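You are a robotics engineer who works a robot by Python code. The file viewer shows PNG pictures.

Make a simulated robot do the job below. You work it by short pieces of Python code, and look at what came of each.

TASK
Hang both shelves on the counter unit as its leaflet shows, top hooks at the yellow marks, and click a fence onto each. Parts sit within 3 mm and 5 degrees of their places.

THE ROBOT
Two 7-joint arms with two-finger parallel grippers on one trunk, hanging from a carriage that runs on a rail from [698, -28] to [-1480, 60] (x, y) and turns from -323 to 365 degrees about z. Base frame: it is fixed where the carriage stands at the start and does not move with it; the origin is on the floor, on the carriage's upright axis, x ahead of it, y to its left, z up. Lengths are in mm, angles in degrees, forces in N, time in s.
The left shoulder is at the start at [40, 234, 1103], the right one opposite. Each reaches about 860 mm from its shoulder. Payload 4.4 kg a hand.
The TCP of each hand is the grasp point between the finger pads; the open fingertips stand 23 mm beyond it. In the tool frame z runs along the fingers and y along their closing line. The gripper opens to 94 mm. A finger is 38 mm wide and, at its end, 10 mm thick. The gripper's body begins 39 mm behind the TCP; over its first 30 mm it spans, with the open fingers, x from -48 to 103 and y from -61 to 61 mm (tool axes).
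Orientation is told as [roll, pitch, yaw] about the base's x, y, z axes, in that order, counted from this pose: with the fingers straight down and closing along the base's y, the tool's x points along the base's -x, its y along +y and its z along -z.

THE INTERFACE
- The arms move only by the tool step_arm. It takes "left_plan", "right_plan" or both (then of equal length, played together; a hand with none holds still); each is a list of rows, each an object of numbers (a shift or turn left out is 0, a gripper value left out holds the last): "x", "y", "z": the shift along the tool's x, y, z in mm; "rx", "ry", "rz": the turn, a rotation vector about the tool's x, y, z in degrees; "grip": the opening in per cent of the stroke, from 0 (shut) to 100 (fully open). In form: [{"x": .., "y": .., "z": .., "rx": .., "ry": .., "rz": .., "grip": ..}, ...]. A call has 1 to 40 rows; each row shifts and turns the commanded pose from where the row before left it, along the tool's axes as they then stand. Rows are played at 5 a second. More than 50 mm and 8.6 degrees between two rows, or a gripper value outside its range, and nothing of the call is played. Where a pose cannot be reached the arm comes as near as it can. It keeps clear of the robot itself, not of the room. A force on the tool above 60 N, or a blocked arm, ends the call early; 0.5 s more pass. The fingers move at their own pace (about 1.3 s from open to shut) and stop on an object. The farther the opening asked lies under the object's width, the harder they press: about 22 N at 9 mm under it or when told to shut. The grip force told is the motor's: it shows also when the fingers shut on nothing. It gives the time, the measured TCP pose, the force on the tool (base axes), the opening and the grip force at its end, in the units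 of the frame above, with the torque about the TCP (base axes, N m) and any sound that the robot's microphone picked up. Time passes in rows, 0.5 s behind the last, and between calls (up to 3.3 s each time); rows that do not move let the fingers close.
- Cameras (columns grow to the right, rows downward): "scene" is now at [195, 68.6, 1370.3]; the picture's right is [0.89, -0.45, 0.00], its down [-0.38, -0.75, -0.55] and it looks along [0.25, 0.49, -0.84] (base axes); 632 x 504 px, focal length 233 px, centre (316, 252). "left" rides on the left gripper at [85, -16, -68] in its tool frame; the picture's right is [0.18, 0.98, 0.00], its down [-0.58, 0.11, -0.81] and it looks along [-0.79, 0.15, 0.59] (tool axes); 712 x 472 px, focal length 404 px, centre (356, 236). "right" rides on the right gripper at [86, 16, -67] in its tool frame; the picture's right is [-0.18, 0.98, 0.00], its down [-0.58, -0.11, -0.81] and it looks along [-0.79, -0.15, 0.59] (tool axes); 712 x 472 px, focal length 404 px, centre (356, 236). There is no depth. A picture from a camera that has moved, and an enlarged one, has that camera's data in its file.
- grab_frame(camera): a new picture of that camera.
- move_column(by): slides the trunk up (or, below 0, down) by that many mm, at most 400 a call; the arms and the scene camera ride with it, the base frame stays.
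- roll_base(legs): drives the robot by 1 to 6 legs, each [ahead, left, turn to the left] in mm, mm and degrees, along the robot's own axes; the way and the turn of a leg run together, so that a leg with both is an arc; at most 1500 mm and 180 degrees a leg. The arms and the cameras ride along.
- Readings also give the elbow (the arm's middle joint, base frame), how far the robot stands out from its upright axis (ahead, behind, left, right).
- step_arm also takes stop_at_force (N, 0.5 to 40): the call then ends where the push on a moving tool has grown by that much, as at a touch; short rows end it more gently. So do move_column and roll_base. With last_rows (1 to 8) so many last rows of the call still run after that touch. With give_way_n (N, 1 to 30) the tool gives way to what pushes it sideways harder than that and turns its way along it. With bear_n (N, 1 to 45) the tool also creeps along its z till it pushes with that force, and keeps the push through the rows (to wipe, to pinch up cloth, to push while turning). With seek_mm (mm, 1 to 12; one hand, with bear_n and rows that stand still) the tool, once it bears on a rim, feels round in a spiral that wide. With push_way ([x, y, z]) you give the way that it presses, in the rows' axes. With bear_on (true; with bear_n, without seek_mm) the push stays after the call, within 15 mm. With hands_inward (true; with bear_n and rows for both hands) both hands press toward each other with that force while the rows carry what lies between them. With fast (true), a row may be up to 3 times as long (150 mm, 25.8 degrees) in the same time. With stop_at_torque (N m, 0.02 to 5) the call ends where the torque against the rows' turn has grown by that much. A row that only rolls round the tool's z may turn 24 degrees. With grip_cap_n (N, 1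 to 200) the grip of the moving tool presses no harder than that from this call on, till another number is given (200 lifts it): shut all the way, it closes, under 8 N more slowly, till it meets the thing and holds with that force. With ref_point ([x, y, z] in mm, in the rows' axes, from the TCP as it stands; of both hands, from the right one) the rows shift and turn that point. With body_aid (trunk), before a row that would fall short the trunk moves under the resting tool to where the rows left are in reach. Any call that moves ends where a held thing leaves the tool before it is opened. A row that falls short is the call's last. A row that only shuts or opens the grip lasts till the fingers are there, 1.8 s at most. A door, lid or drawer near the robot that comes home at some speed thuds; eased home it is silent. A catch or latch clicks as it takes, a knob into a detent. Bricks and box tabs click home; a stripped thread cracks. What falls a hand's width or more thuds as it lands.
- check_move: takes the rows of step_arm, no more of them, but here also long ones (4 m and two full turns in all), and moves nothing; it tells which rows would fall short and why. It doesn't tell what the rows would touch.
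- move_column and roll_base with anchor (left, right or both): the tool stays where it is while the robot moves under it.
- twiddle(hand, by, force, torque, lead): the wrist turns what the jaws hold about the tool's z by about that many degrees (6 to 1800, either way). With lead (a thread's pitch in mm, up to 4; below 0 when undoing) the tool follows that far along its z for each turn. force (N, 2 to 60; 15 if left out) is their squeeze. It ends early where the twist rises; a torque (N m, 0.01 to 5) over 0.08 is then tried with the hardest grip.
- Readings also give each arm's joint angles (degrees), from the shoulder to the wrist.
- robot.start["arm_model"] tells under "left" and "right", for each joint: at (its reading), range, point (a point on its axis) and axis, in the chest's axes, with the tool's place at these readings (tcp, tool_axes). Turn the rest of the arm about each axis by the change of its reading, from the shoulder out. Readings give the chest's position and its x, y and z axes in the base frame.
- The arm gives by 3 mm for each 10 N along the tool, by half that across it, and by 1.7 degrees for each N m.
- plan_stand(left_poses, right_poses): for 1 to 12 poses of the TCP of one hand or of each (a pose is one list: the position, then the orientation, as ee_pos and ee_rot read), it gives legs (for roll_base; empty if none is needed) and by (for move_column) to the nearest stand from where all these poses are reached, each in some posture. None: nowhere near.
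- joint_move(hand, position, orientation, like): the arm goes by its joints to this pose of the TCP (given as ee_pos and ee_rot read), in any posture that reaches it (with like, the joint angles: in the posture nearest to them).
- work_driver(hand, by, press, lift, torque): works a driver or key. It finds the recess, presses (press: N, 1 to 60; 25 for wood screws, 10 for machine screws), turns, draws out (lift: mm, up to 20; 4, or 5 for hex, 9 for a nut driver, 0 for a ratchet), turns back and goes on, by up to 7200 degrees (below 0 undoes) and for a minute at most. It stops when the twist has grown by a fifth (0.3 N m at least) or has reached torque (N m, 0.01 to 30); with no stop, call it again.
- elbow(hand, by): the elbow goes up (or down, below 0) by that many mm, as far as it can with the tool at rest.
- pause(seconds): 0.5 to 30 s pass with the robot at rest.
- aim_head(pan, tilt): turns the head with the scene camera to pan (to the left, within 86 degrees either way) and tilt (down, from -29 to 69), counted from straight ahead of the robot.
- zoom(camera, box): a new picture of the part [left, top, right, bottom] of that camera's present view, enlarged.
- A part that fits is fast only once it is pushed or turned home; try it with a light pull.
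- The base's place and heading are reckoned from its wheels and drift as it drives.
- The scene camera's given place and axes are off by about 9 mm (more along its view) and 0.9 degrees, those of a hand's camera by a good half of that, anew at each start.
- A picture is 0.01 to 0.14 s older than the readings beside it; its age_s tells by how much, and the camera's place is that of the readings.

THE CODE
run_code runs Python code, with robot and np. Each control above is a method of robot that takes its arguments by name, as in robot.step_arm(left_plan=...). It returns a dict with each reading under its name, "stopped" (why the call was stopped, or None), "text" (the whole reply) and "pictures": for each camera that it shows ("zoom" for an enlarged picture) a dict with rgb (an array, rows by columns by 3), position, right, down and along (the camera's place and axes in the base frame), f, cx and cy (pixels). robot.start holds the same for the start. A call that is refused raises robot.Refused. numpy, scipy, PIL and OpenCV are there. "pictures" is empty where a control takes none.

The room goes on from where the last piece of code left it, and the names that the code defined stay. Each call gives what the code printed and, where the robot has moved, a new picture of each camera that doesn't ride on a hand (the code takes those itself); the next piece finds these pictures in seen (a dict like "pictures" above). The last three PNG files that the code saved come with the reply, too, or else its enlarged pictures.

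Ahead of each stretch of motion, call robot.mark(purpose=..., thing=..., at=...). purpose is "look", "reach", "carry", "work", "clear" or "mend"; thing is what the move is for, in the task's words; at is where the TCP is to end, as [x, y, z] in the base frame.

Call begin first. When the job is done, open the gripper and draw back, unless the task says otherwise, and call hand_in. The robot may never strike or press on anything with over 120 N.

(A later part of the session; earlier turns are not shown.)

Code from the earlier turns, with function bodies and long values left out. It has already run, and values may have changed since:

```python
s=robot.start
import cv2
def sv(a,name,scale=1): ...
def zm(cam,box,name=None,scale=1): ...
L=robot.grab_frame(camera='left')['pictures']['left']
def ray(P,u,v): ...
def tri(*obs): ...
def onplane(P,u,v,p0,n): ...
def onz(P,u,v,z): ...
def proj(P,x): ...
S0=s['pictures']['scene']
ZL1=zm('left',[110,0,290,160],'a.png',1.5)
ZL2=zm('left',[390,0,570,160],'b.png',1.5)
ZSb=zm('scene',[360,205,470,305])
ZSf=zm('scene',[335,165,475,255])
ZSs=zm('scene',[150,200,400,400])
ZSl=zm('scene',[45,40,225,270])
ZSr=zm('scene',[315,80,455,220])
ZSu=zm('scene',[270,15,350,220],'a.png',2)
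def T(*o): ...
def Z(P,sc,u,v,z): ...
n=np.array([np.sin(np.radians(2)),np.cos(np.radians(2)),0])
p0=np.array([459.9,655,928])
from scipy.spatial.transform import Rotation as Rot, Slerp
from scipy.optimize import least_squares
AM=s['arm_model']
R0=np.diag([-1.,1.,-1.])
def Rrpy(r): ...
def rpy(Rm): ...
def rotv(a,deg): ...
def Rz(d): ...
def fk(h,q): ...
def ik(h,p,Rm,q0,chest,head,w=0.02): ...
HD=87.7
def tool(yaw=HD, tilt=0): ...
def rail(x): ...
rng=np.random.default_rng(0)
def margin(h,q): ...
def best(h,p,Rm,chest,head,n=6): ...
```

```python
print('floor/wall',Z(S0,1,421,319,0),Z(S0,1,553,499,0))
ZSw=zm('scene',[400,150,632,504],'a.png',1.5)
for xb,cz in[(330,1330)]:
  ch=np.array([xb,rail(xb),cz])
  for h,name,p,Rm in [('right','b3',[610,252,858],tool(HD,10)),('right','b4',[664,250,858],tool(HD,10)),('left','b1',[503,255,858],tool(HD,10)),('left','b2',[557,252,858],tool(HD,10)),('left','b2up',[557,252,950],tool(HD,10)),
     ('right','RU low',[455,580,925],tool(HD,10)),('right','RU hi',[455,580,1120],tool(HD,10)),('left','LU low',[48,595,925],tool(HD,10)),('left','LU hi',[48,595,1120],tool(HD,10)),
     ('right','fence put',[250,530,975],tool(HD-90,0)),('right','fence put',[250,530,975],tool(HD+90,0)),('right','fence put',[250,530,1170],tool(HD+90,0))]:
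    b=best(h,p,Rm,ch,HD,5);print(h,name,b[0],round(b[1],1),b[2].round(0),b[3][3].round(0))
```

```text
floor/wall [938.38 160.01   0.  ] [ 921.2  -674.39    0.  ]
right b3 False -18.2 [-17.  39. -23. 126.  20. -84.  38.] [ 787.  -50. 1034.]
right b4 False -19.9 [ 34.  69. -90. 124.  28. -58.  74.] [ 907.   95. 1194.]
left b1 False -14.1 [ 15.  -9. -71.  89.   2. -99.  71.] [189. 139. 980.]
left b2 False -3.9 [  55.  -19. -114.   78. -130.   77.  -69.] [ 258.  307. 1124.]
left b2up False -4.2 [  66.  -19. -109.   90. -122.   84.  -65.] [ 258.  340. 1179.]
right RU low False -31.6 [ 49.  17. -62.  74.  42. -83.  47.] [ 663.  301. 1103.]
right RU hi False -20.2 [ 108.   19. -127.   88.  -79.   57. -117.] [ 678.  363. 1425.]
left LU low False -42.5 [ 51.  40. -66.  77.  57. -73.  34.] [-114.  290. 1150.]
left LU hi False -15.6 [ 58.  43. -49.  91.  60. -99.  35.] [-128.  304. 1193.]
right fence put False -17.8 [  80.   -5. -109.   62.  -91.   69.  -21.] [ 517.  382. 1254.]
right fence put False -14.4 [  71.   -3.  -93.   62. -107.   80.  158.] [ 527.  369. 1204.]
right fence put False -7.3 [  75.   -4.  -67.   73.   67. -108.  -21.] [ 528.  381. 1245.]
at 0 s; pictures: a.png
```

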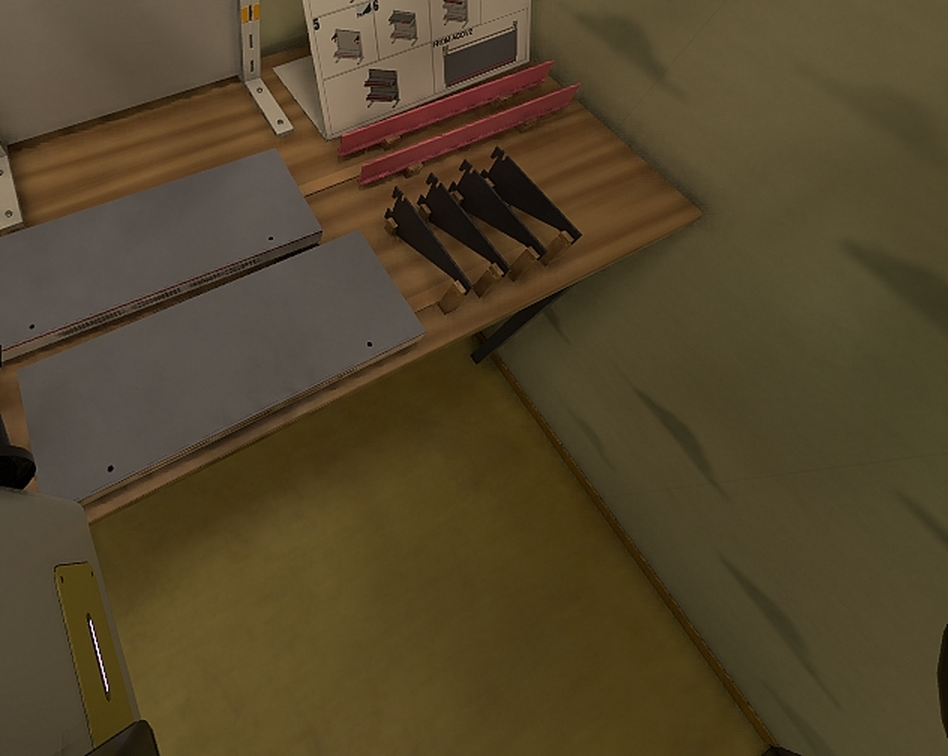

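```python
def show(r,hs=('left','right')):
    print('t',r.get('clock'),'stopped:',r['stopped'])
    for h in hs:
        if h+'_ee_pos' in r: print(h,r[h+'_ee_pos'],r[h+'_ee_rot'],'F',r[h+'_force'],'T',r.get(h+'_torque'),'gap',r[h+'_finger_gap'],r[h+'_finger_force'],'\n   q',r[h+'_joint angles'],'elb',r[h+'_elbow'])
    for k in r:
        if 'sound' in k or 'heard' in k: print(k,r[k])
robot.mark(purpose='reach',thing='brackets',at=[503,255,858])
r=robot.roll_base(legs=[[0,0,87.8],[0,-330,0]])
print(r['text'])
r=robot.aim_head(pan=0,tilt=58)
print(r['text']); ST=r
```

```text
clock: 6.2
left_ee_pos: [-66.9, 311.9, 1287.8]
left_ee_rot: [-0.1, 0.0, 86.1]
left_force: [0.3, 0.1, 0.4]
left_torque: [0.02, 0.03, 0.0]
left_finger_gap: 94.1
left_finger_force: 0.0
left_joint angles: [14.9, 127.1, 16.6, 106.1, 136.1, -106.6, 23.9]
left_elbow: [-190.1, 30.8, 1338.7]
right_ee_pos: [283.5, 567.3, 1255.9]
right_ee_rot: [-0.1, 0.0, 86.0]
right_force: [-0.4, -0.5, -1.6]
right_torque: [-0.02, 0.02, -0.03]
right_finger_gap: 94.1
right_finger_force: 0.0
right_joint angles: [120.5, -21.0, -90.5, 14.2, -70.7, 114.3, -140.7]
right_elbow: [428.8, 311.8, 1273.5]
trunk travel left (down, up): [-240.0, 530.0]
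robot x, y, heading: [336.2, -16.4, 86.0]
stands out: [632.0, 94.0, 610.0, 309.0]
chest position: [335.1, -13.9, 1101.8]
chest axes: [[0.0698, 0.9976, -0.0001], [-0.9976, 0.0698, -0.0003], [-0.0003, 0.0001, 1.0]]
head pan, tilt: [63.0, 57.0]
clock: 8.0
left_ee_pos: [-66.8, 312.0, 1287.9]
left_ee_rot: [-0.1, 0.0, 86.1]
left_force: [-0.2, 0.5, -0.1]
left_torque: [0.04, -0.01, 0.0]
left_finger_gap: 94.1
left_finger_force: 0.0
left_joint angles: [14.9, 127.1, 16.6, 106.1, 136.1, -106.6, 23.9]
left_elbow: [-190.1, 30.8, 1338.7]
right_ee_pos: [283.7, 567.4, 1256.1]
right_ee_rot: [-0.1, 0.0, 86.0]
right_force: [-0.5, -0.7, -0.2]
right_torque: [0.01, 0.03, -0.03]
right_finger_gap: 94.1
right_finger_force: 0.0
right_joint angles: [120.5, -21.0, -90.5, 14.2, -70.7, 114.3, -140.7]
right_elbow: [430.3, 313.2, 1272.5]
trunk travel left (down, up): [-240.0, 530.0]
robot x, y, heading: [336.6, -16.4, 86.0]
stands out: [632.0, 94.0, 610.0, 308.0]
chest position: [335.3, -13.8, 1101.8]
chest axes: [[0.0697, 0.9976, 0.0], [-0.9976, 0.0697, 0.0], [0.0, 0.0, 1.0]]
head pan, tilt: [0.1, 58.0]
at 8 s; pictures: scene
```

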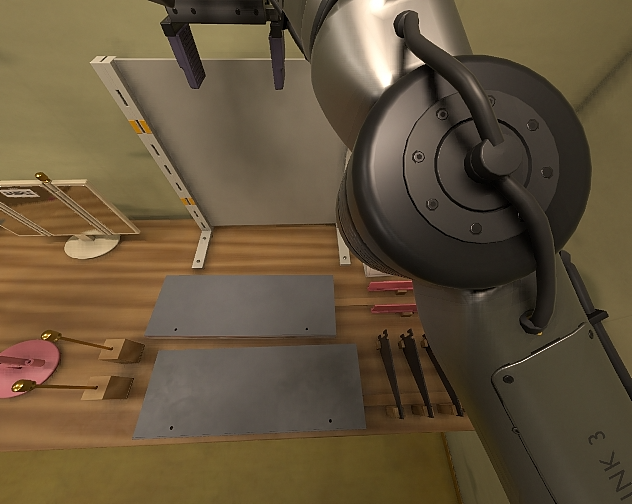

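```python
S1=seen['scene']; print({k:v for k,v in S1.items() if k!='rgb'})
Z1a=zm('scene',[0,260,240,450],'a.png',1.7)
Z1b=zm('scene',[290,250,480,440],'b.png',1.7)
R1=robot.grab_frame(camera='right')['pictures']['right']
L1=robot.grab_frame(camera='left')['pictures']['left']; sv(np.vstack([L1['rgb'],R1['rgb']]),'c.png',1.3)
```

```text
{'position': array([ 351.2,  221.2, 1368.9]), 'right': array([ 1.  , -0.07,  0.  ]), 'down': array([-0.06, -0.85, -0.53]), 'along': array([ 0.04,  0.53, -0.85]), 'f': 232.9, 'cx': 316.0, 'cy': 252.0, 'age_s': 0.103}
at 8 s; pictures: a.png, b.png, c.png
```

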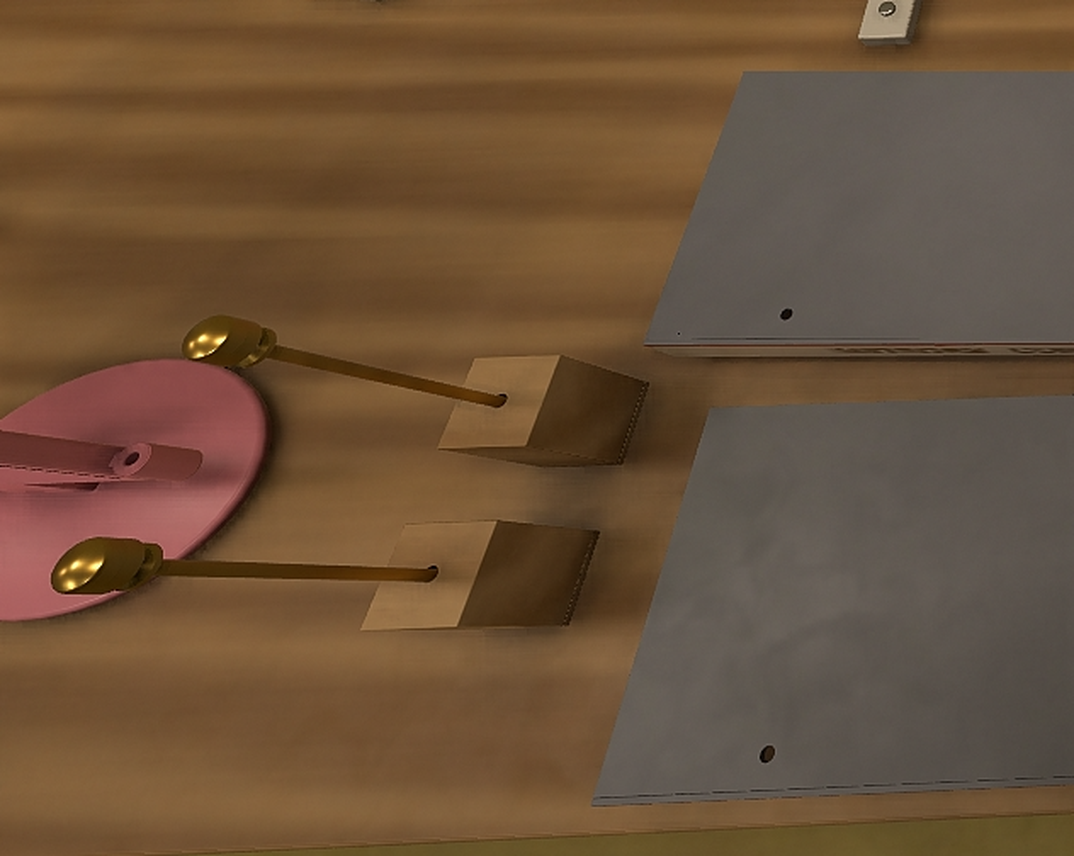

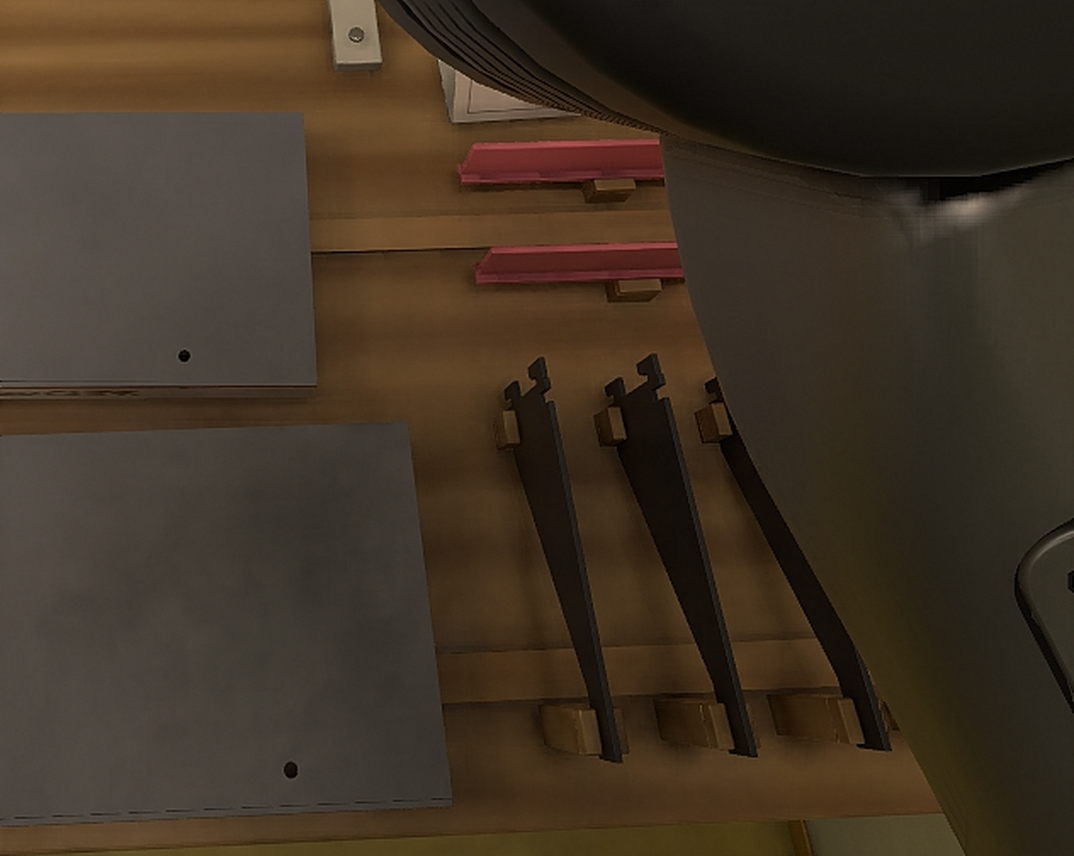

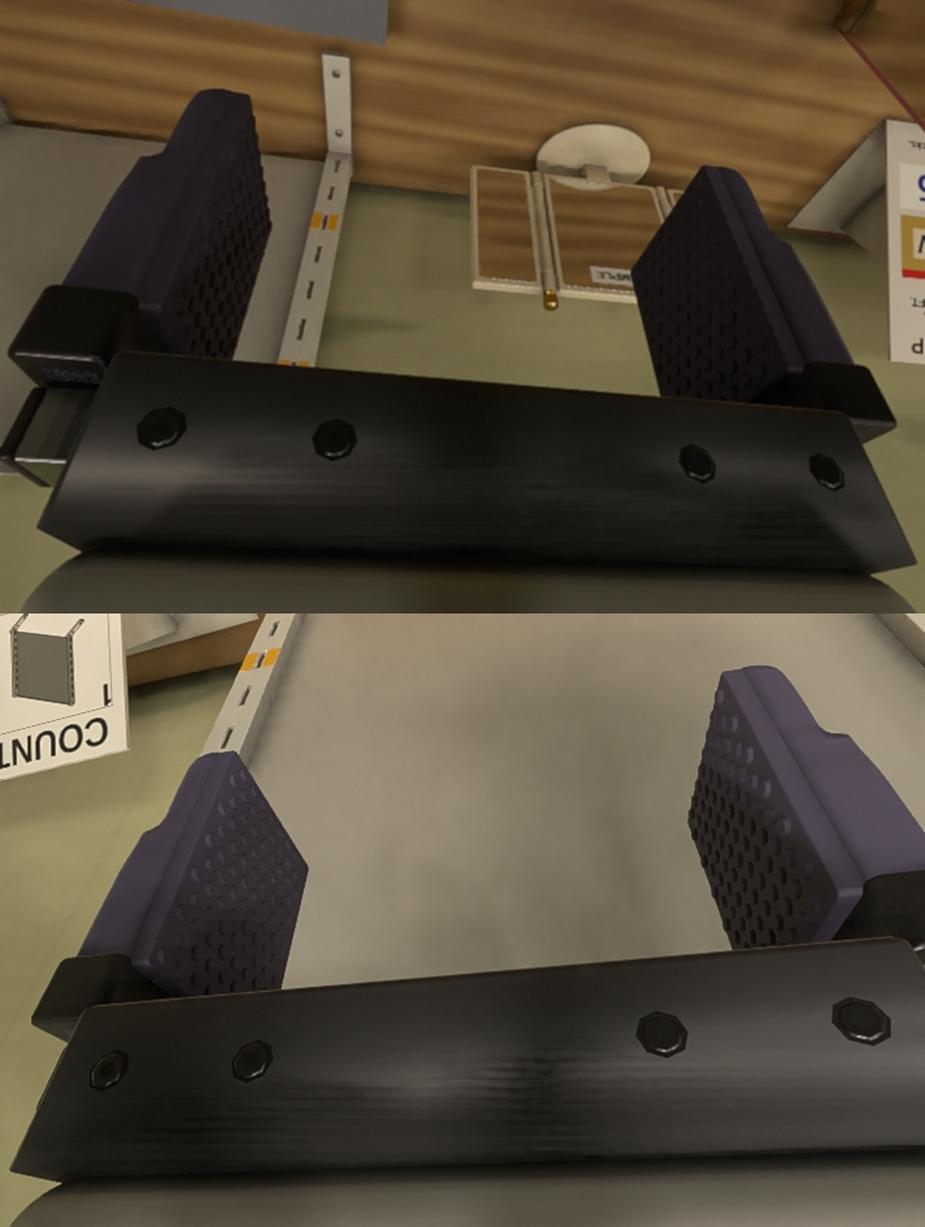

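```python
import time
SZ={'scene':(632,504),'left':(712,472),'right':(712,472)}
VIEWS={}
def hires(cam,name,box=None,k=6,stand=None):
    # tile zooms into one large picture of the present view
    W,H=SZ[cam]
    base=robot.grab_frame(camera=cam)['pictures'][cam]
    big=cv2.resize(base['rgb'],(W*k,H*k),interpolation=cv2.INTER_CUBIC)
    boxes=[box or [0,0,W,H]] if (box is None or np.ndim(box)==1) else box
    tw,th=W/k,H/k;n=0
    for bx in boxes:
        bx=[max(0,bx[0]),max(0,bx[1]),min(W,bx[2]),min(H,bx[3])]
        for y in np.arange(bx[1],bx[3],th-3):
            for x in np.arange(bx[0],bx[2],tw-3):
                x0=min(x,W-tw);y0=min(y,H-th)
                P=robot.zoom(camera=cam,box=[float(x0),float(y0),float(x0+tw),float(y0+th)])['pictures']['zoom'];n+=1
                sc=base['f']*k/P['f']
                ox=base['cx']*k-sc*P['cx'];oy=base['cy']*k-sc*P['cy']
                M=np.array([[sc,0,ox+0.5*sc-0.5],[0,sc,oy+0.5*sc-0.5]])
                w=cv2.warpAffine(P['rgb'],M,(W*k,H*k),flags=cv2.INTER_LINEAR)
                m=cv2.warpAffine(np.pad(np.ones((P['rgb'].shape[0]-6,P['rgb'].shape[1]-6),np.uint8),3),M,(W*k,H*k),flags=cv2.INTER_NEAREST)>0
                big[m]=w[m]
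    V=dict(base);V.update(rgb=big,f=base['f']*k,cx=base['cx']*k,cy=base['cy']*k,cam=cam,stand=STAND if stand is None else stand,name=name)
    VIEWS[name]=V;return V
STAND=1
t=time.time()
P=robot.zoom(camera='scene',box=[100.5,100.2,100.5+632/6,100.2+84])['pictures']['zoom']
print({k:v for k,v in P.items() if k!='rgb'},P['rgb'].shape,time.time()-t)
print(repr(S1['right'].tolist()),S1['down'].tolist())
V=hires('scene','S1',[0,45,470,445]);print(time.time()-t)
sv(V['rgb'][1500:2700,1700:2900],'a.png')
```

```text
{'position': array([ 351.2,  221.2, 1368.9]), 'right': array([ 1.  , -0.07,  0.  ]), 'down': array([-0.06, -0.85, -0.53]), 'along': array([ 0.04,  0.53, -0.85]), 'f': 1397.7, 'cx': 1293.1, 'cy': 910.8, 'age_s': 0.103} (504, 632, 3) 1.2123942375183105
[0.9977, -0.0673, 0.0] [-0.0571, -0.8464, -0.5294]
33.35300850868225
at 8 s; pictures: a.png
```

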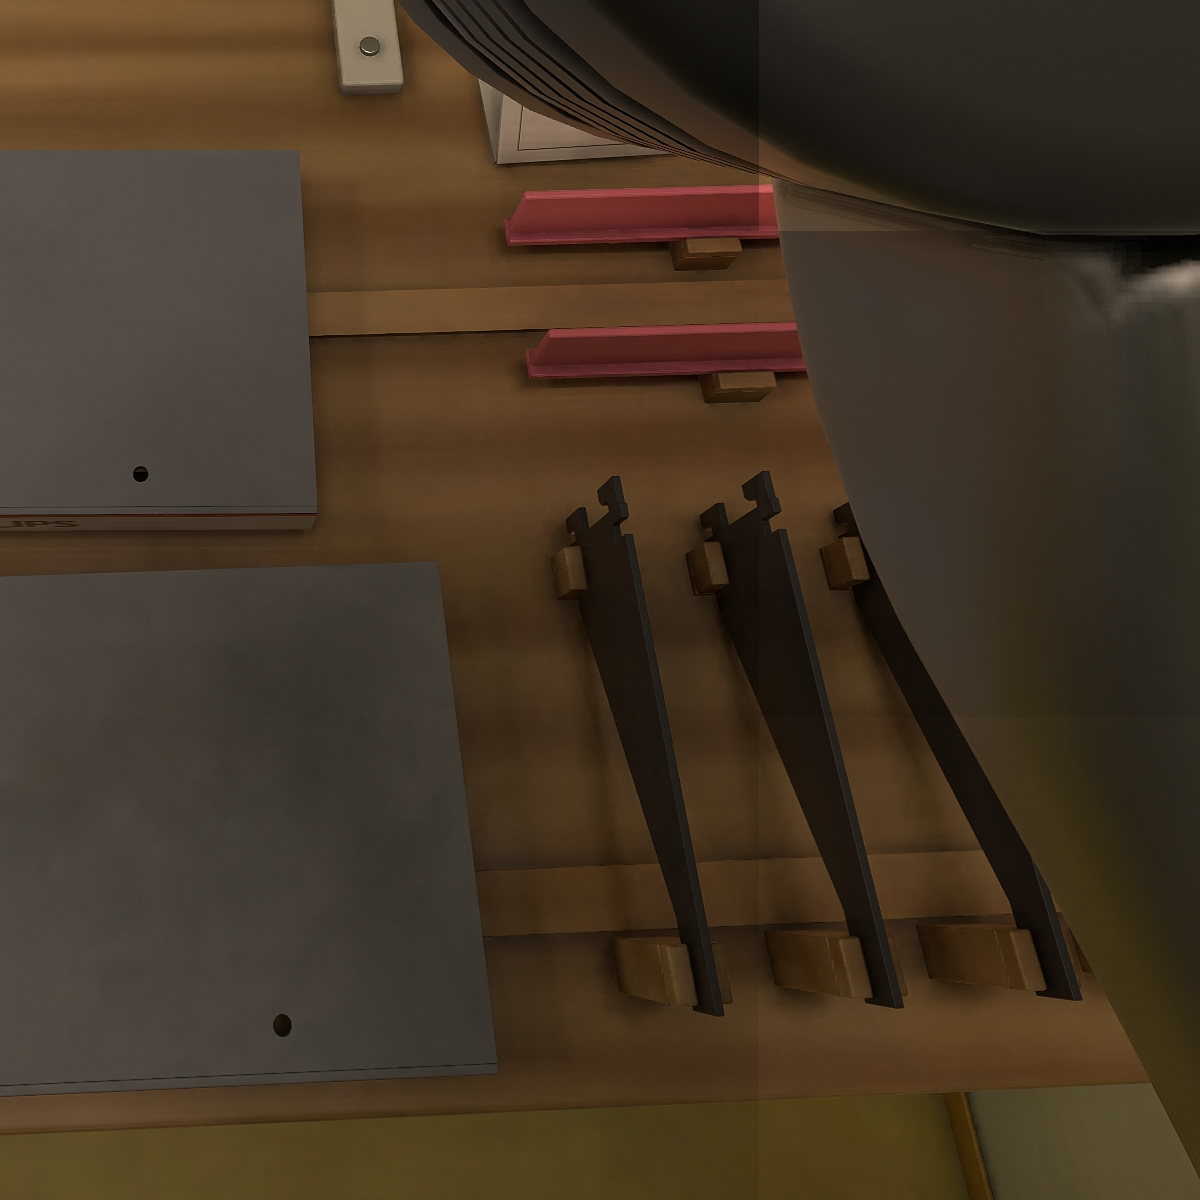

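```python
V=hires('left','L1',[190,0,330,300]); V2=hires('right','R1',[100,0,260,130])
def crop(V,c,w=300,h=None,sc=1,pts=None,gam=1.0):
    h=h or w
    x0=int(round(c[0]-w/2));y0=int(round(c[1]-h/2))
    M=np.array([[sc,0,-x0*sc+0.5*sc-0.5],[0,sc,-y0*sc+0.5*sc-0.5]],float)
    im=cv2.warpAffine(V['rgb'],M,(int(w*sc),int(h*sc)),flags=cv2.INTER_CUBIC)
    if gam!=1: im=(255*(im/255.)**gam).astype(np.uint8)
    if pts is not None:
        for q in pts: cv2.drawMarker(im,(int(round((q[0]-x0)*sc-0.5)),int(round((q[1]-y0)*sc-0.5))),(0,255,0),cv2.MARKER_CROSS,9,1)
    cv2.putText(im,'%d,%d x%g'%(x0,y0,sc),(3,12),cv2.FONT_HERSHEY_SIMPLEX,0.4,(0,255,255),1)
    return im
sv(crop(VIEWS['L1'],(1500,900),900,1800,0.7),'a.png')
sv(crop(VIEWS['S1'],(900,950),900,1400,0.9),'b.png')
sv(crop(VIEWS['R1'],(1100,400),900,800,1),'c.png')
```

```text
at 8 s; pictures: a.png, b.png, c.png
```

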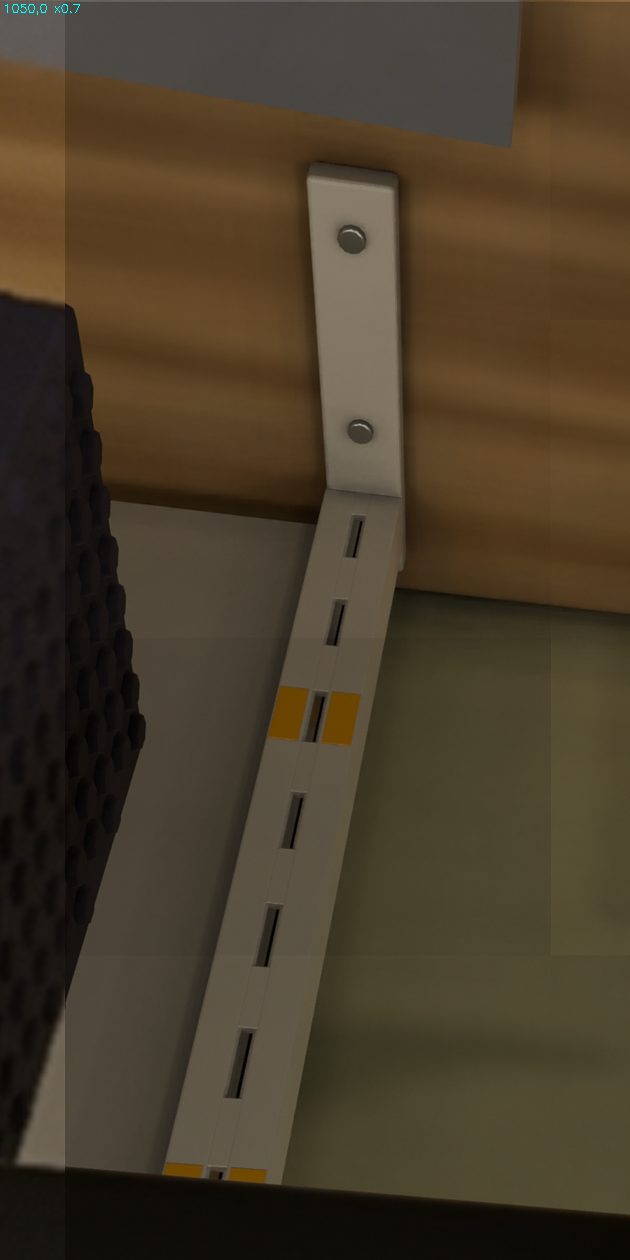

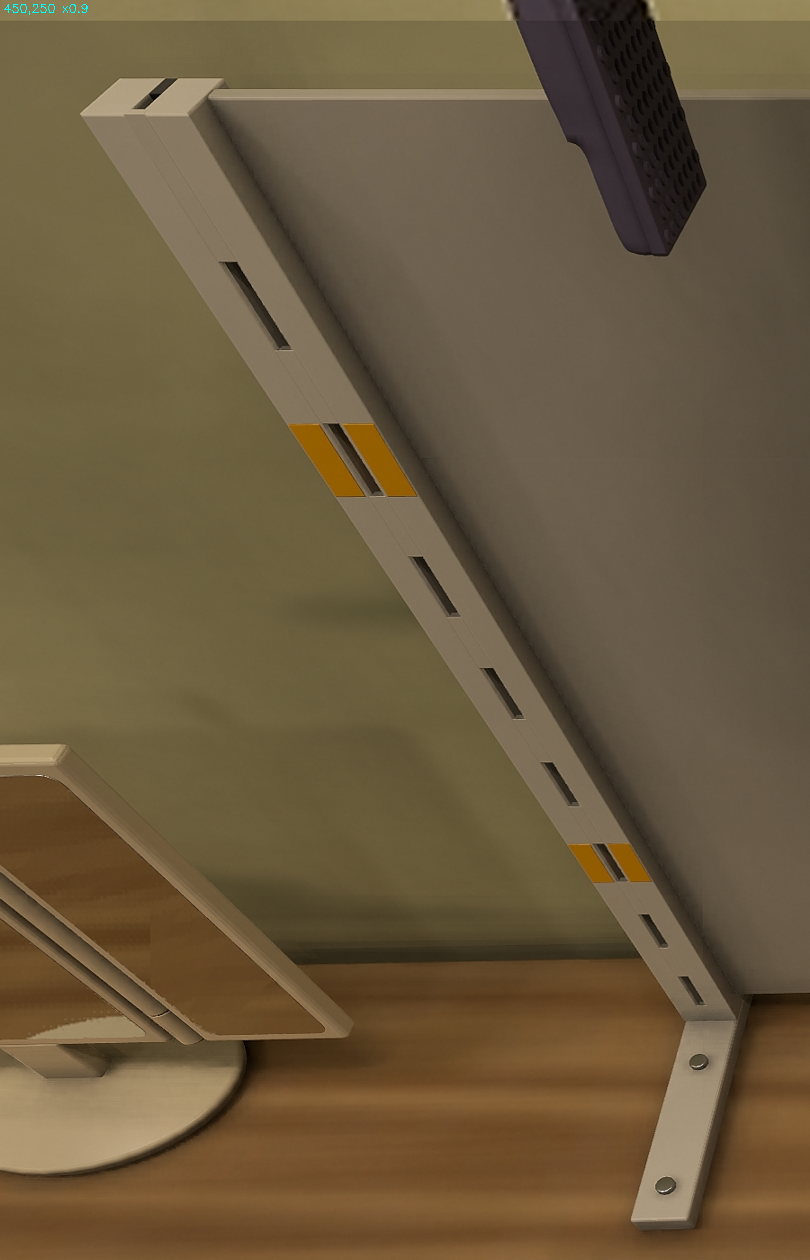

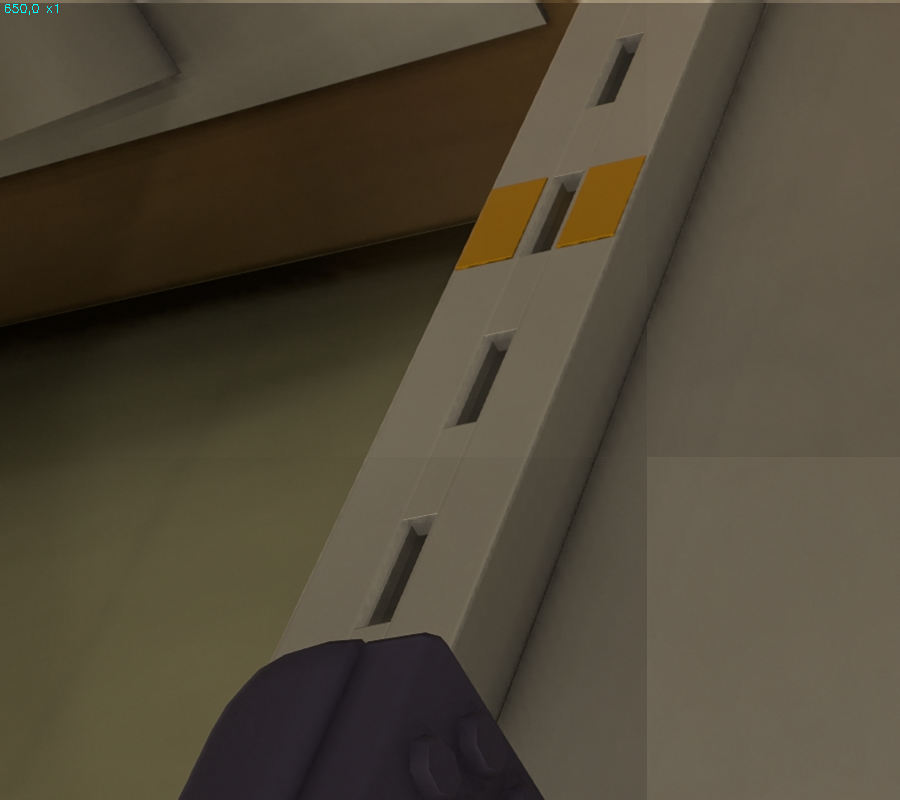

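```python
def manifold(h,p,Rm,chest,head,n=40):
    out=[];rg=np.array(AM[h]['range'])
    for i in range(n):
        q0=rng.uniform(rg[:,0]+5,rg[:,1]-5)
        q,e,pts=ik(h,p,Rm,q0,chest,head,w=0.01)
        if e<1.0: out.append((q,pts[3]))
    out.sort(key=lambda a:(a[0][5]>0,a[1][2]))
    last=None
    for q,e in out:
        if last is None or np.abs(q-last).max()>12: print('  ',q.round(0),'elb',e.round(0),'m',round(margin(h,q)));last=q
ch=np.array([335.3,-13.8,1320])
for h,name,p,Rm in [('right','b4',[664,250,858],tool(HD,0)),('right','b4 above',[664,200,980],tool(HD,0)),('right','RUlow',[455,580,925],tool(HD,0)),('left','b1',[503,255,858],tool(HD,0)),('left','LUlow',[48,595,925],tool(HD,0))]:
    print(h,name);manifold(h,p,Rm,ch,86)
```

```text
right b4
   [ -14.   -2.   15.  122.    2. -108.  -16.] elb [564. -53. 950.] m 7
   [ -17.   26.   -4.  122.   23. -101.   16.] elb [726. -69. 987.] m 14
   [-12.  43. -20. 122.  34. -91.  33.] elb [ 817.  -38. 1040.] m 22
   [ 21.  64. -68. 122.  44. -71.  59.] elb [ 902.   66. 1149.] m 22
   [ 46.  66. -98. 122.  45. -63.  68.] elb [ 908.  114. 1190.] m 22
   [  82.   55. -144.  122.   42.  -46.   89.] elb [ 881.  215. 1262.] m 3
   [  -0.   57.  -40.  122. -140.   81. -133.] elb [ 874.   12. 1097.] m 22
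   [   9.   61.  -53.  122. -138.   76. -127.] elb [ 891.   38. 1124.] m 22
   [  64.   63. -120.  122. -135.   56. -104.] elb [ 904.  155. 1221.] m 22
   [  82.   55. -144.  122. -138.   46.  -91.] elb [ 881.  215. 1262.] m 3
right b4 above
right RUlow
   [  37.  -12.   -8.   64.   -5. -102.   11.] elb [ 505.  259. 1047.] m 11
   [  40.   -2.  -27.   64.   16. -101.   24.] elb [ 565.  274. 1053.] m 14
   [  37.  -20.    6.   64.  -20. -101.    2.] elb [ 464.  254. 1056.] m 3
   [ 43.   3. -37.  64.  26. -99.  30.] elb [ 592.  284. 1064.] m 16
   [ 48.   8. -49.  64.  38. -95.  36.] elb [ 620.  298. 1084.] m 20
   [ 62.  15. -78.  64.  64. -81.  47.] elb [ 660.  333. 1149.] m 34
   [  73.   15. -102.   64.   82.  -69.   51.] elb [ 661.  357. 1208.] m 38
   [  43.    3.  -36.   64. -154.   99. -151.] elb [ 591.  283. 1063.] m 10
   [  54.   12.  -64.   64. -128.   88. -138.] elb [ 646.  316. 1115.] m 27
   [  66.   15.  -87.   64. -110.   77. -131.] elb [ 663.  342. 1170.] m 38
   [  73.   15. -101.   64.  -99.   70. -129.] elb [ 662.  356. 1205.] m 38
   [  81.   12. -118.   64.  -85.   60. -129.] elb [ 648.  371. 1248.] m 29
   [  91.    3. -143.   64.  -59.   45. -135.] elb [ 601.  384. 1305.] m 4
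left b1
   [  11.  -12.  -60.   89.    3. -105.   63.] elb [211. 117. 968.] m 10
   [   0.  -19.  -48.   89.  -12. -104.   49.] elb [248.  56. 973.] m 4
   [  26.   -5.  -76.   89.   24. -100.   81.] elb [181. 205. 990.] m 15
   [ 40.  -4. -92.  89.  40. -91.  95.] elb [ 177.  277. 1036.] m 19
   [  52.   -6. -105.   89.   52.  -81.  105.] elb [ 191.  325. 1088.] m 17
   [  64.  -10. -117.   89.   62.  -70.  112.] elb [ 218.  355. 1146.] m 13
   [  31.   -4.  -81.   89. -150.   98.  -94.] elb [ 177.  231. 1003.] m 14
   [  57.   -7. -110.   89. -124.   77.  -72.] elb [ 200.  339. 1110.] m 16
   [  68.  -12. -122.   89. -114.   65.  -65.] elb [ 232.  362. 1169.] m 11
   [  78.  -20. -133.   89. -104.   51.  -60.] elb [ 276.  364. 1229.] m 3
left LUlow
   [  38.   -8.   31.   72.  -25. -103.  -25.] elb [ 160.  291. 1044.] m 12
   [ 50. -20.  59.  72. -50. -91. -40.] elb [ 227.  322. 1100.] m 3
   [ 47.  37. -52.  72.  56. -87.  26.] elb [ -85.  298. 1120.] m 28
   [ 68.  43. -92.  72.  79. -69.  34.] elb [-106.  333. 1207.] m 46
   [  76.   42. -106.   72.   87.  -63.   35.] elb [-101.  346. 1237.] m 41
   [ 84. -20. 121.  72. -95. -56. -51.] elb [ 232.  392. 1265.] m 3
   [  86.   38. -125.   72.   99.  -53.   34.] elb [ -84.  365. 1279.] m 22
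   [  65.   42.  -86.   72. -104.   72. -147.] elb [-106.  328. 1195.] m 25
   [  73.   42. -101.   72.  -96.   65. -145.] elb [-104.  342. 1228.] m 27
   [ 84. -20. 121.  72.  85.  56. 129.] elb [ 232.  392. 1265.] m 3
   [  88.   37. -129.   72.  -78.   51. -146.] elb [ -79.  369. 1287.] m 18
   [ 94. -11. 144.  72.  63.  42. 134.] elb [ 184.  410. 1319.] m 3
at 8 s; pictures: none, as the robot has not moved
```

```python
robot.mark(purpose='reach',thing='bracket',at=[664,240,860])
r=robot.move_column(by=280); ST=r
print(r['text'])
```

```text
clock: 11.7
left_ee_pos: [-67.6, 311.9, 1568.3]
left_ee_rot: [-0.1, 0.0, 86.1]
left_force: [0.8, -0.1, -0.4]
left_torque: [0.03, 0.0, -0.03]
left_finger_gap: 94.1
left_finger_force: 0.0
left_joint angles: [15.0, 127.0, 16.5, 106.3, 136.0, -106.5, 24.0]
left_elbow: [-192.3, 30.0, 1616.2]
right_ee_pos: [282.2, 566.8, 1536.7]
right_ee_rot: [-0.1, 0.0, 86.0]
right_force: [-0.5, -1.3, 0.2]
right_torque: [0.02, -0.02, 0.02]
right_finger_gap: 94.1
right_finger_force: 0.1
right_joint angles: [120.7, -20.7, -92.6, 15.0, -68.5, 113.9, -140.4]
right_elbow: [430.5, 313.7, 1555.0]
trunk travel left (down, up): [-520.0, 250.0]
robot x, y, heading: [336.6, -16.4, 86.0]
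stands out: [631.0, 94.0, 611.0, 308.0]
chest position: [335.0, -14.3, 1383.1]
chest axes: [[0.0697, 0.9976, -0.0001], [-0.9976, 0.0697, 0.0], [0.0, 0.0001, 1.0]]
head pan, tilt: [0.1, 58.0]
at 12 s; pictures: scene
```

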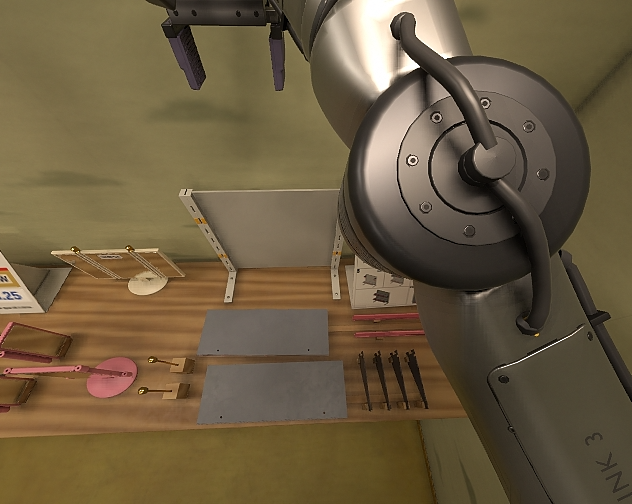

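```python
V=hires('scene','S2',[130,180,440,425])
V=hires('left','L2',[130,0,360,300]); V2=hires('right','R2',[150,0,600,260])
sv(crop(VIEWS['S2'],(1700,1820),1900,1500,0.7),'a.png')
sv(crop(VIEWS['L2'],(2136,900),4272,1800,0.33),'b.png')
sv(crop(VIEWS['R2'],(2136,900),4272,1800,0.33),'c.png')
```

```text
at 12 s; pictures: a.png, b.png, c.png
```

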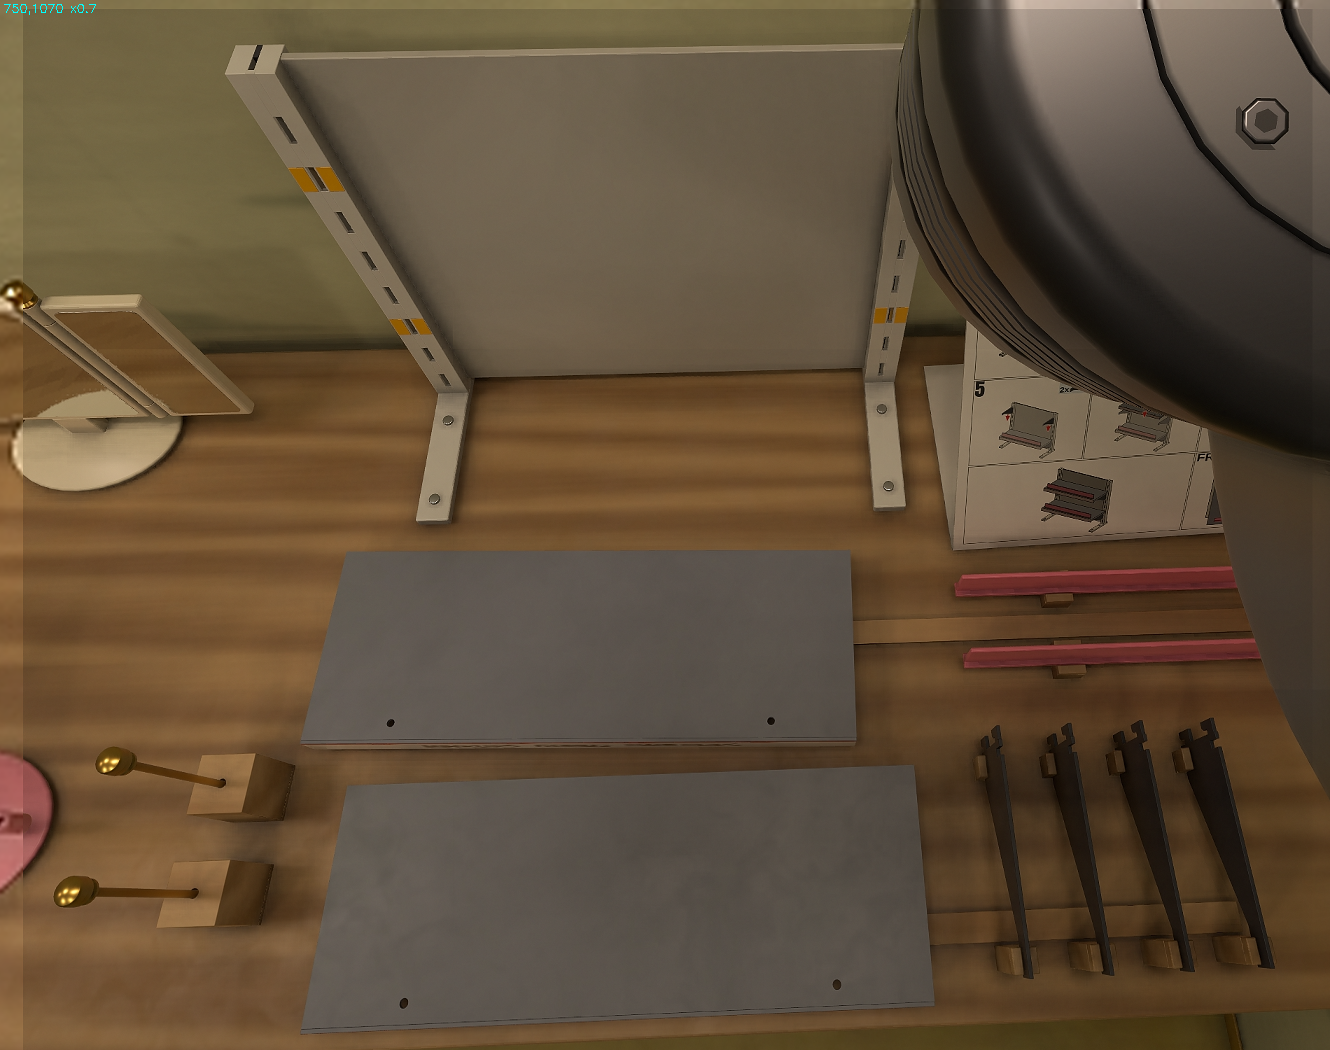

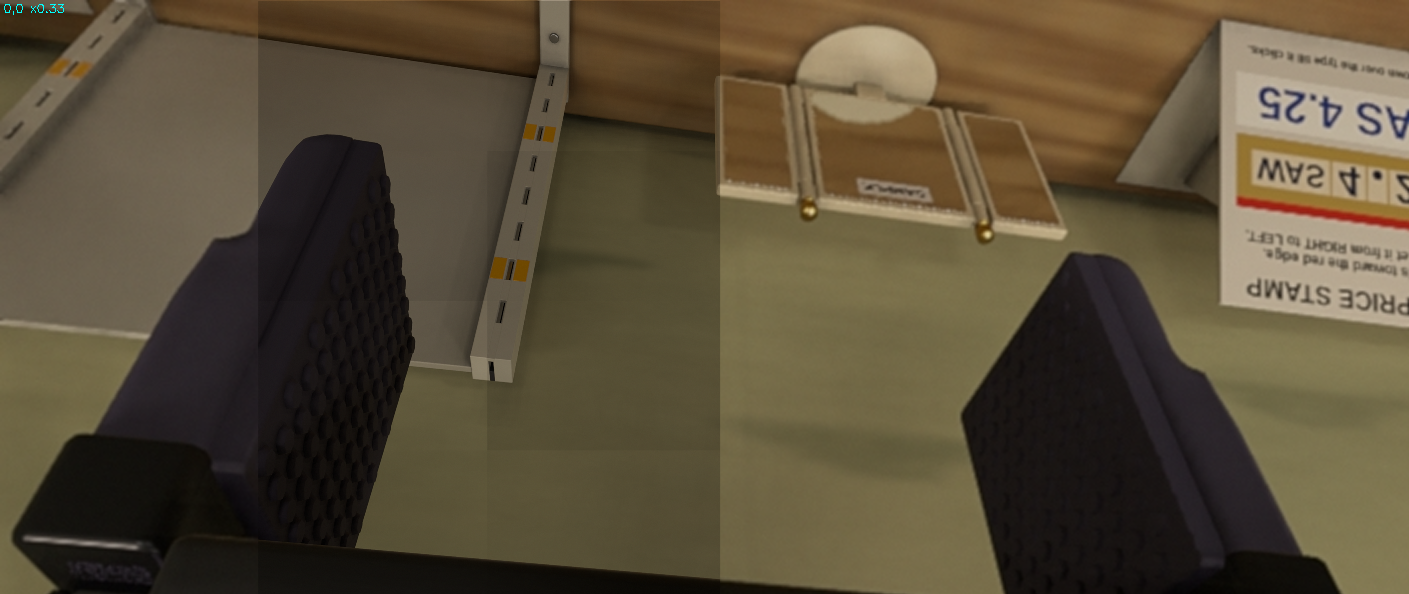

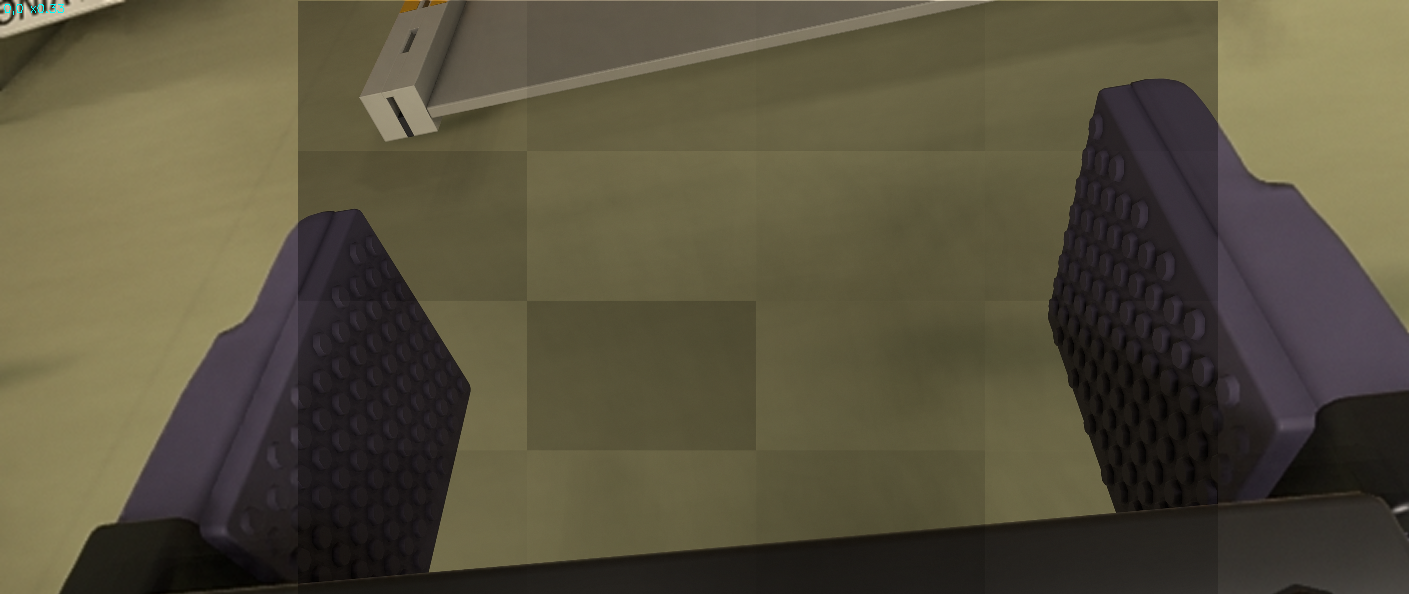

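```python
from scipy import ndimage as ndi
CAL={c:np.zeros(6) for c in SZ}   # per camera: rotvec (deg), shift (mm) in camera axes
STD={0:np.zeros(3),1:np.zeros(3)} # per stand: dx, dy, dyaw about the carriage
STP={0:np.array([0,0,0.]),1:np.array([336.6,-16.4,0])}
VOFF={}
def cor(V,cal=None,std=None,voff=None):
    c=(cal or CAL)[V['cam']].copy();sd=(std or STD)[V['stand']]
    vo=(VOFF if voff is None else voff).get(V['name'])
    if vo is not None: c=c+vo
    M=np.array([V['right'],V['down'],V['along']]).T
    u,_,vt=np.linalg.svd(M);M=u@vt
    p=np.array(V['position'])+M@c[3:];M=M@Rot.from_rotvec(np.radians(c[:3])).as_matrix()
    Q=Rz(sd[2]);o=STP[V['stand']];p=Q@(p-o)+o+[sd[0],sd[1],0];M=Q@M
    W=dict(V);W.update(position=p,right=M[:,0],down=M[:,1],along=M[:,2]);return W
def projN(P,X):
    M=np.array([P['right'],P['down'],P['along']]);c=(np.asarray(X,float)-P['position'])@M.T
    return np.stack([P['cx']+P['f']*c[...,0]/c[...,2],P['cy']+P['f']*c[...,1]/c[...,2]],-1)
def rect(V,X,e1,e2,w,h=None,res=8,gam=1.0):
    h=h or w;P=cor(V)
    a=(np.arange(int(w*res))+0.5)/res-w/2;b=h/2-(np.arange(int(h*res))+0.5)/res
    G=np.array(X)+a[None,:,None]*np.array(e1)+b[:,None,None]*np.array(e2)
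    uv=(projN(P,G)-0.5).astype(np.float32)
    im=cv2.remap(V['rgb'],uv[...,0],uv[...,1],cv2.INTER_CUBIC)
    if gam!=1: im=(255*(im/255.)**gam).astype(np.uint8)
    return im,G
OBS={};PTS={}
EX=Rz(-2.3)@np.array([1.,0,0]);EY=Rz(-2.3)@np.array([0,1.,0]);EZ=np.array([0,0,1.])
def yellow(V,X,win=60):
    im,G=rect(V,X,EX,EZ,win,win+10)
    f=im.astype(float)+1;m=(f[...,2]/f[...,0]<0.33)&(f[...,0]>60)&(f[...,1]/f[...,0]>0.5)
    m=ndi.binary_opening(m,iterations=3);lab,n=ndi.label(m)
    bl=[(G[lab==i].mean(0),(lab==i).sum()/64) for i in range(1,n+1)]
    bl=[b for b in bl if 150<b[1]<400];bl.sort(key=lambda b:b[0]@EX)
    return bl,im
def hole(V,X,win=30):
    im,G=rect(V,X,EX,EY,win)
    g=cv2.GaussianBlur(im.astype(float)[...,2],(0,0),1);m=g<0.62*np.median(g)
    m=ndi.binary_fill_holes(ndi.binary_opening(m,iterations=6));lab,n=ndi.label(m)
    bl=[(G[lab==i].mean(0),(lab==i).sum()/64) for i in range(1,n+1)]
    bl=[b for b in bl if 15<b[1]<70];bl.sort(key=lambda b:np.linalg.norm(b[0]-X))
    return bl,im
YM={'YLl':[50,669,931],'YLu':[51,669,1125],'YRl':[457,655,928],'YRu':[459,655,1121]}
HO={'HfL':[41,381,820],'HfR':[340,361,820],'HnL':[78,196,820],'HnR':[377,186,820]}
for n,P,c in[('S0l',ZSl,'scene'),('S0u',ZSu,'scene'),('S0s',ZSs,'scene'),('S0b',ZSb,'scene'),('S0f',ZSf,'scene'),('L0a',ZL1,'left'),('L0b',ZL2,'left')]:
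    VIEWS[n]=dict(P,cam=c,stand=0,name=n)
def inview(V,X,m=20):
    P=cor(V);u=projN(P,X);H,W=V['rgb'].shape[:2];return (np.array(X)-P['position'])@P['along']>0 and m<u[0]<W-m and m<u[1]<H-m
def autodet(names,holes=True):
    ims=[]
    for n in names:
        V=VIEWS[n]
        for k,X in YM.items():
            if not inview(V,X): continue
            bl,im=yellow(V,X)
            if len(bl)==2:
                for b,sx in zip(bl,'ab'): OBS[(n,k+sx)]=projN(cor(V),b[0]);PTS.setdefault(k+sx,b[0])
                print(n,k,[(b[0].round(1),round(b[1])) for b in bl]);ims.append(cv2.resize(im,(200,200)))
        for k,X in (HO.items() if holes else []):
            if not inview(V,X): continue
            bl,im=hole(V,X)
            if bl: OBS[(n,k)]=projN(cor(V),bl[0][0]);PTS.setdefault(k,bl[0][0]);print(n,k,bl[0]);ims.append(cv2.resize(im,(200,200)))
    return ims
def mont(ims,nc=6):
    ims=list(ims);h=max(i.shape[0] for i in ims);w=max(i.shape[1] for i in ims)
    ims=[np.pad(i,((0,h-i.shape[0]+2),(0,w-i.shape[1]+2),(0,0))) for i in ims]
    while len(ims)%nc: ims.append(np.zeros_like(ims[0]))
    return np.vstack([np.hstack(ims[i:i+nc]) for i in range(0,len(ims),nc)])
ims=autodet(list(VIEWS));sv(mont(ims),'a.png')
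```

```text
S1 YLl [(array([ 43.1, 669.3, 930. ]), 261), (array([ 61.2, 668.6, 930. ]), 260)]
S1 YLu [(array([  45.3,  669.2, 1124.4]), 262), (array([  63.4,  668.5, 1124.2]), 262)]
S1 HfL (array([ 38.36, 374.86, 820.  ]), np.float64(28.25))
S1 HfR (array([338.98, 355.81, 820.  ]), np.float64(27.421875))
S1 HnL (array([ 75.67, 190.68, 820.  ]), np.float64(28.25))
S1 HnR (array([376.1 , 181.19, 820.  ]), np.float64(27.359375))
L1 YLl [(array([ 42.5, 669.3, 920.1]), 260), (array([ 60.7, 668.6, 920.2]), 261)]
S2 YLl [(array([ 39.9, 669.4, 937.6]), 257), (array([ 57.9, 668.7, 937.6]), 258)]
S2 YLu [(array([  42.1,  669.4, 1131.9]), 261), (array([  60.1,  668.6, 1131.8]), 258)]
S2 YRl [(array([447.8, 655.4, 934. ]), 246), (array([465.6, 654.7, 934.1]), 250)]
S2 HfL (array([ 35.5 , 374.68, 820.  ]), np.float64(27.171875))
S2 HfR (array([335.62, 355.9 , 820.  ]), np.float64(27.46875))
S2 HnL (array([ 72.66, 190.75, 820.  ]), np.float64(28.0625))
S2 HnR (array([372.83, 181.14, 820.  ]), np.float64(27.484375))
L2 YLl [(array([ 41.6, 669.3, 922.6]), 260), (array([ 59.9, 668.6, 922.8]), 260)]
L2 YLu [(array([  41.2,  669.4, 1121.6]), 259), (array([  59.4,  668.7, 1121.7]), 260)]
S0l YLl [(array([ 40.5, 669.4, 931.1]), 239), (array([ 58.6, 668.7, 931. ]), 237)]
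S0l YLu [(array([  42.3,  669.3, 1125. ]), 245), (array([  60.3,  668.6, 1124.9]), 243)]
S0u YRl [(array([448.2, 655.4, 927.7]), 226), (array([466.2, 654.6, 927.5]), 246)]
S0u YRu [(array([ 450.5,  655.3, 1121.1]), 235), (array([ 468.6,  654.6, 1120.8]), 252)]
S0s HfL (array([ 41.08, 380.3 , 820.  ]), np.float64(25.625))
S0s HfR (array([340.42, 360.5 , 820.  ]), np.float64(26.09375))
S0s HnL (array([ 78.43, 196.  , 820.  ]), np.float64(26.6875))
S0s HnR (array([377.25, 185.67, 820.  ]), np.float64(25.6875))
L0b YRl [(array([453.9, 655.1, 929.6]), 241), (array([471.9, 654.4, 929.7]), 250)]
at 12 s; pictures: a.png
```

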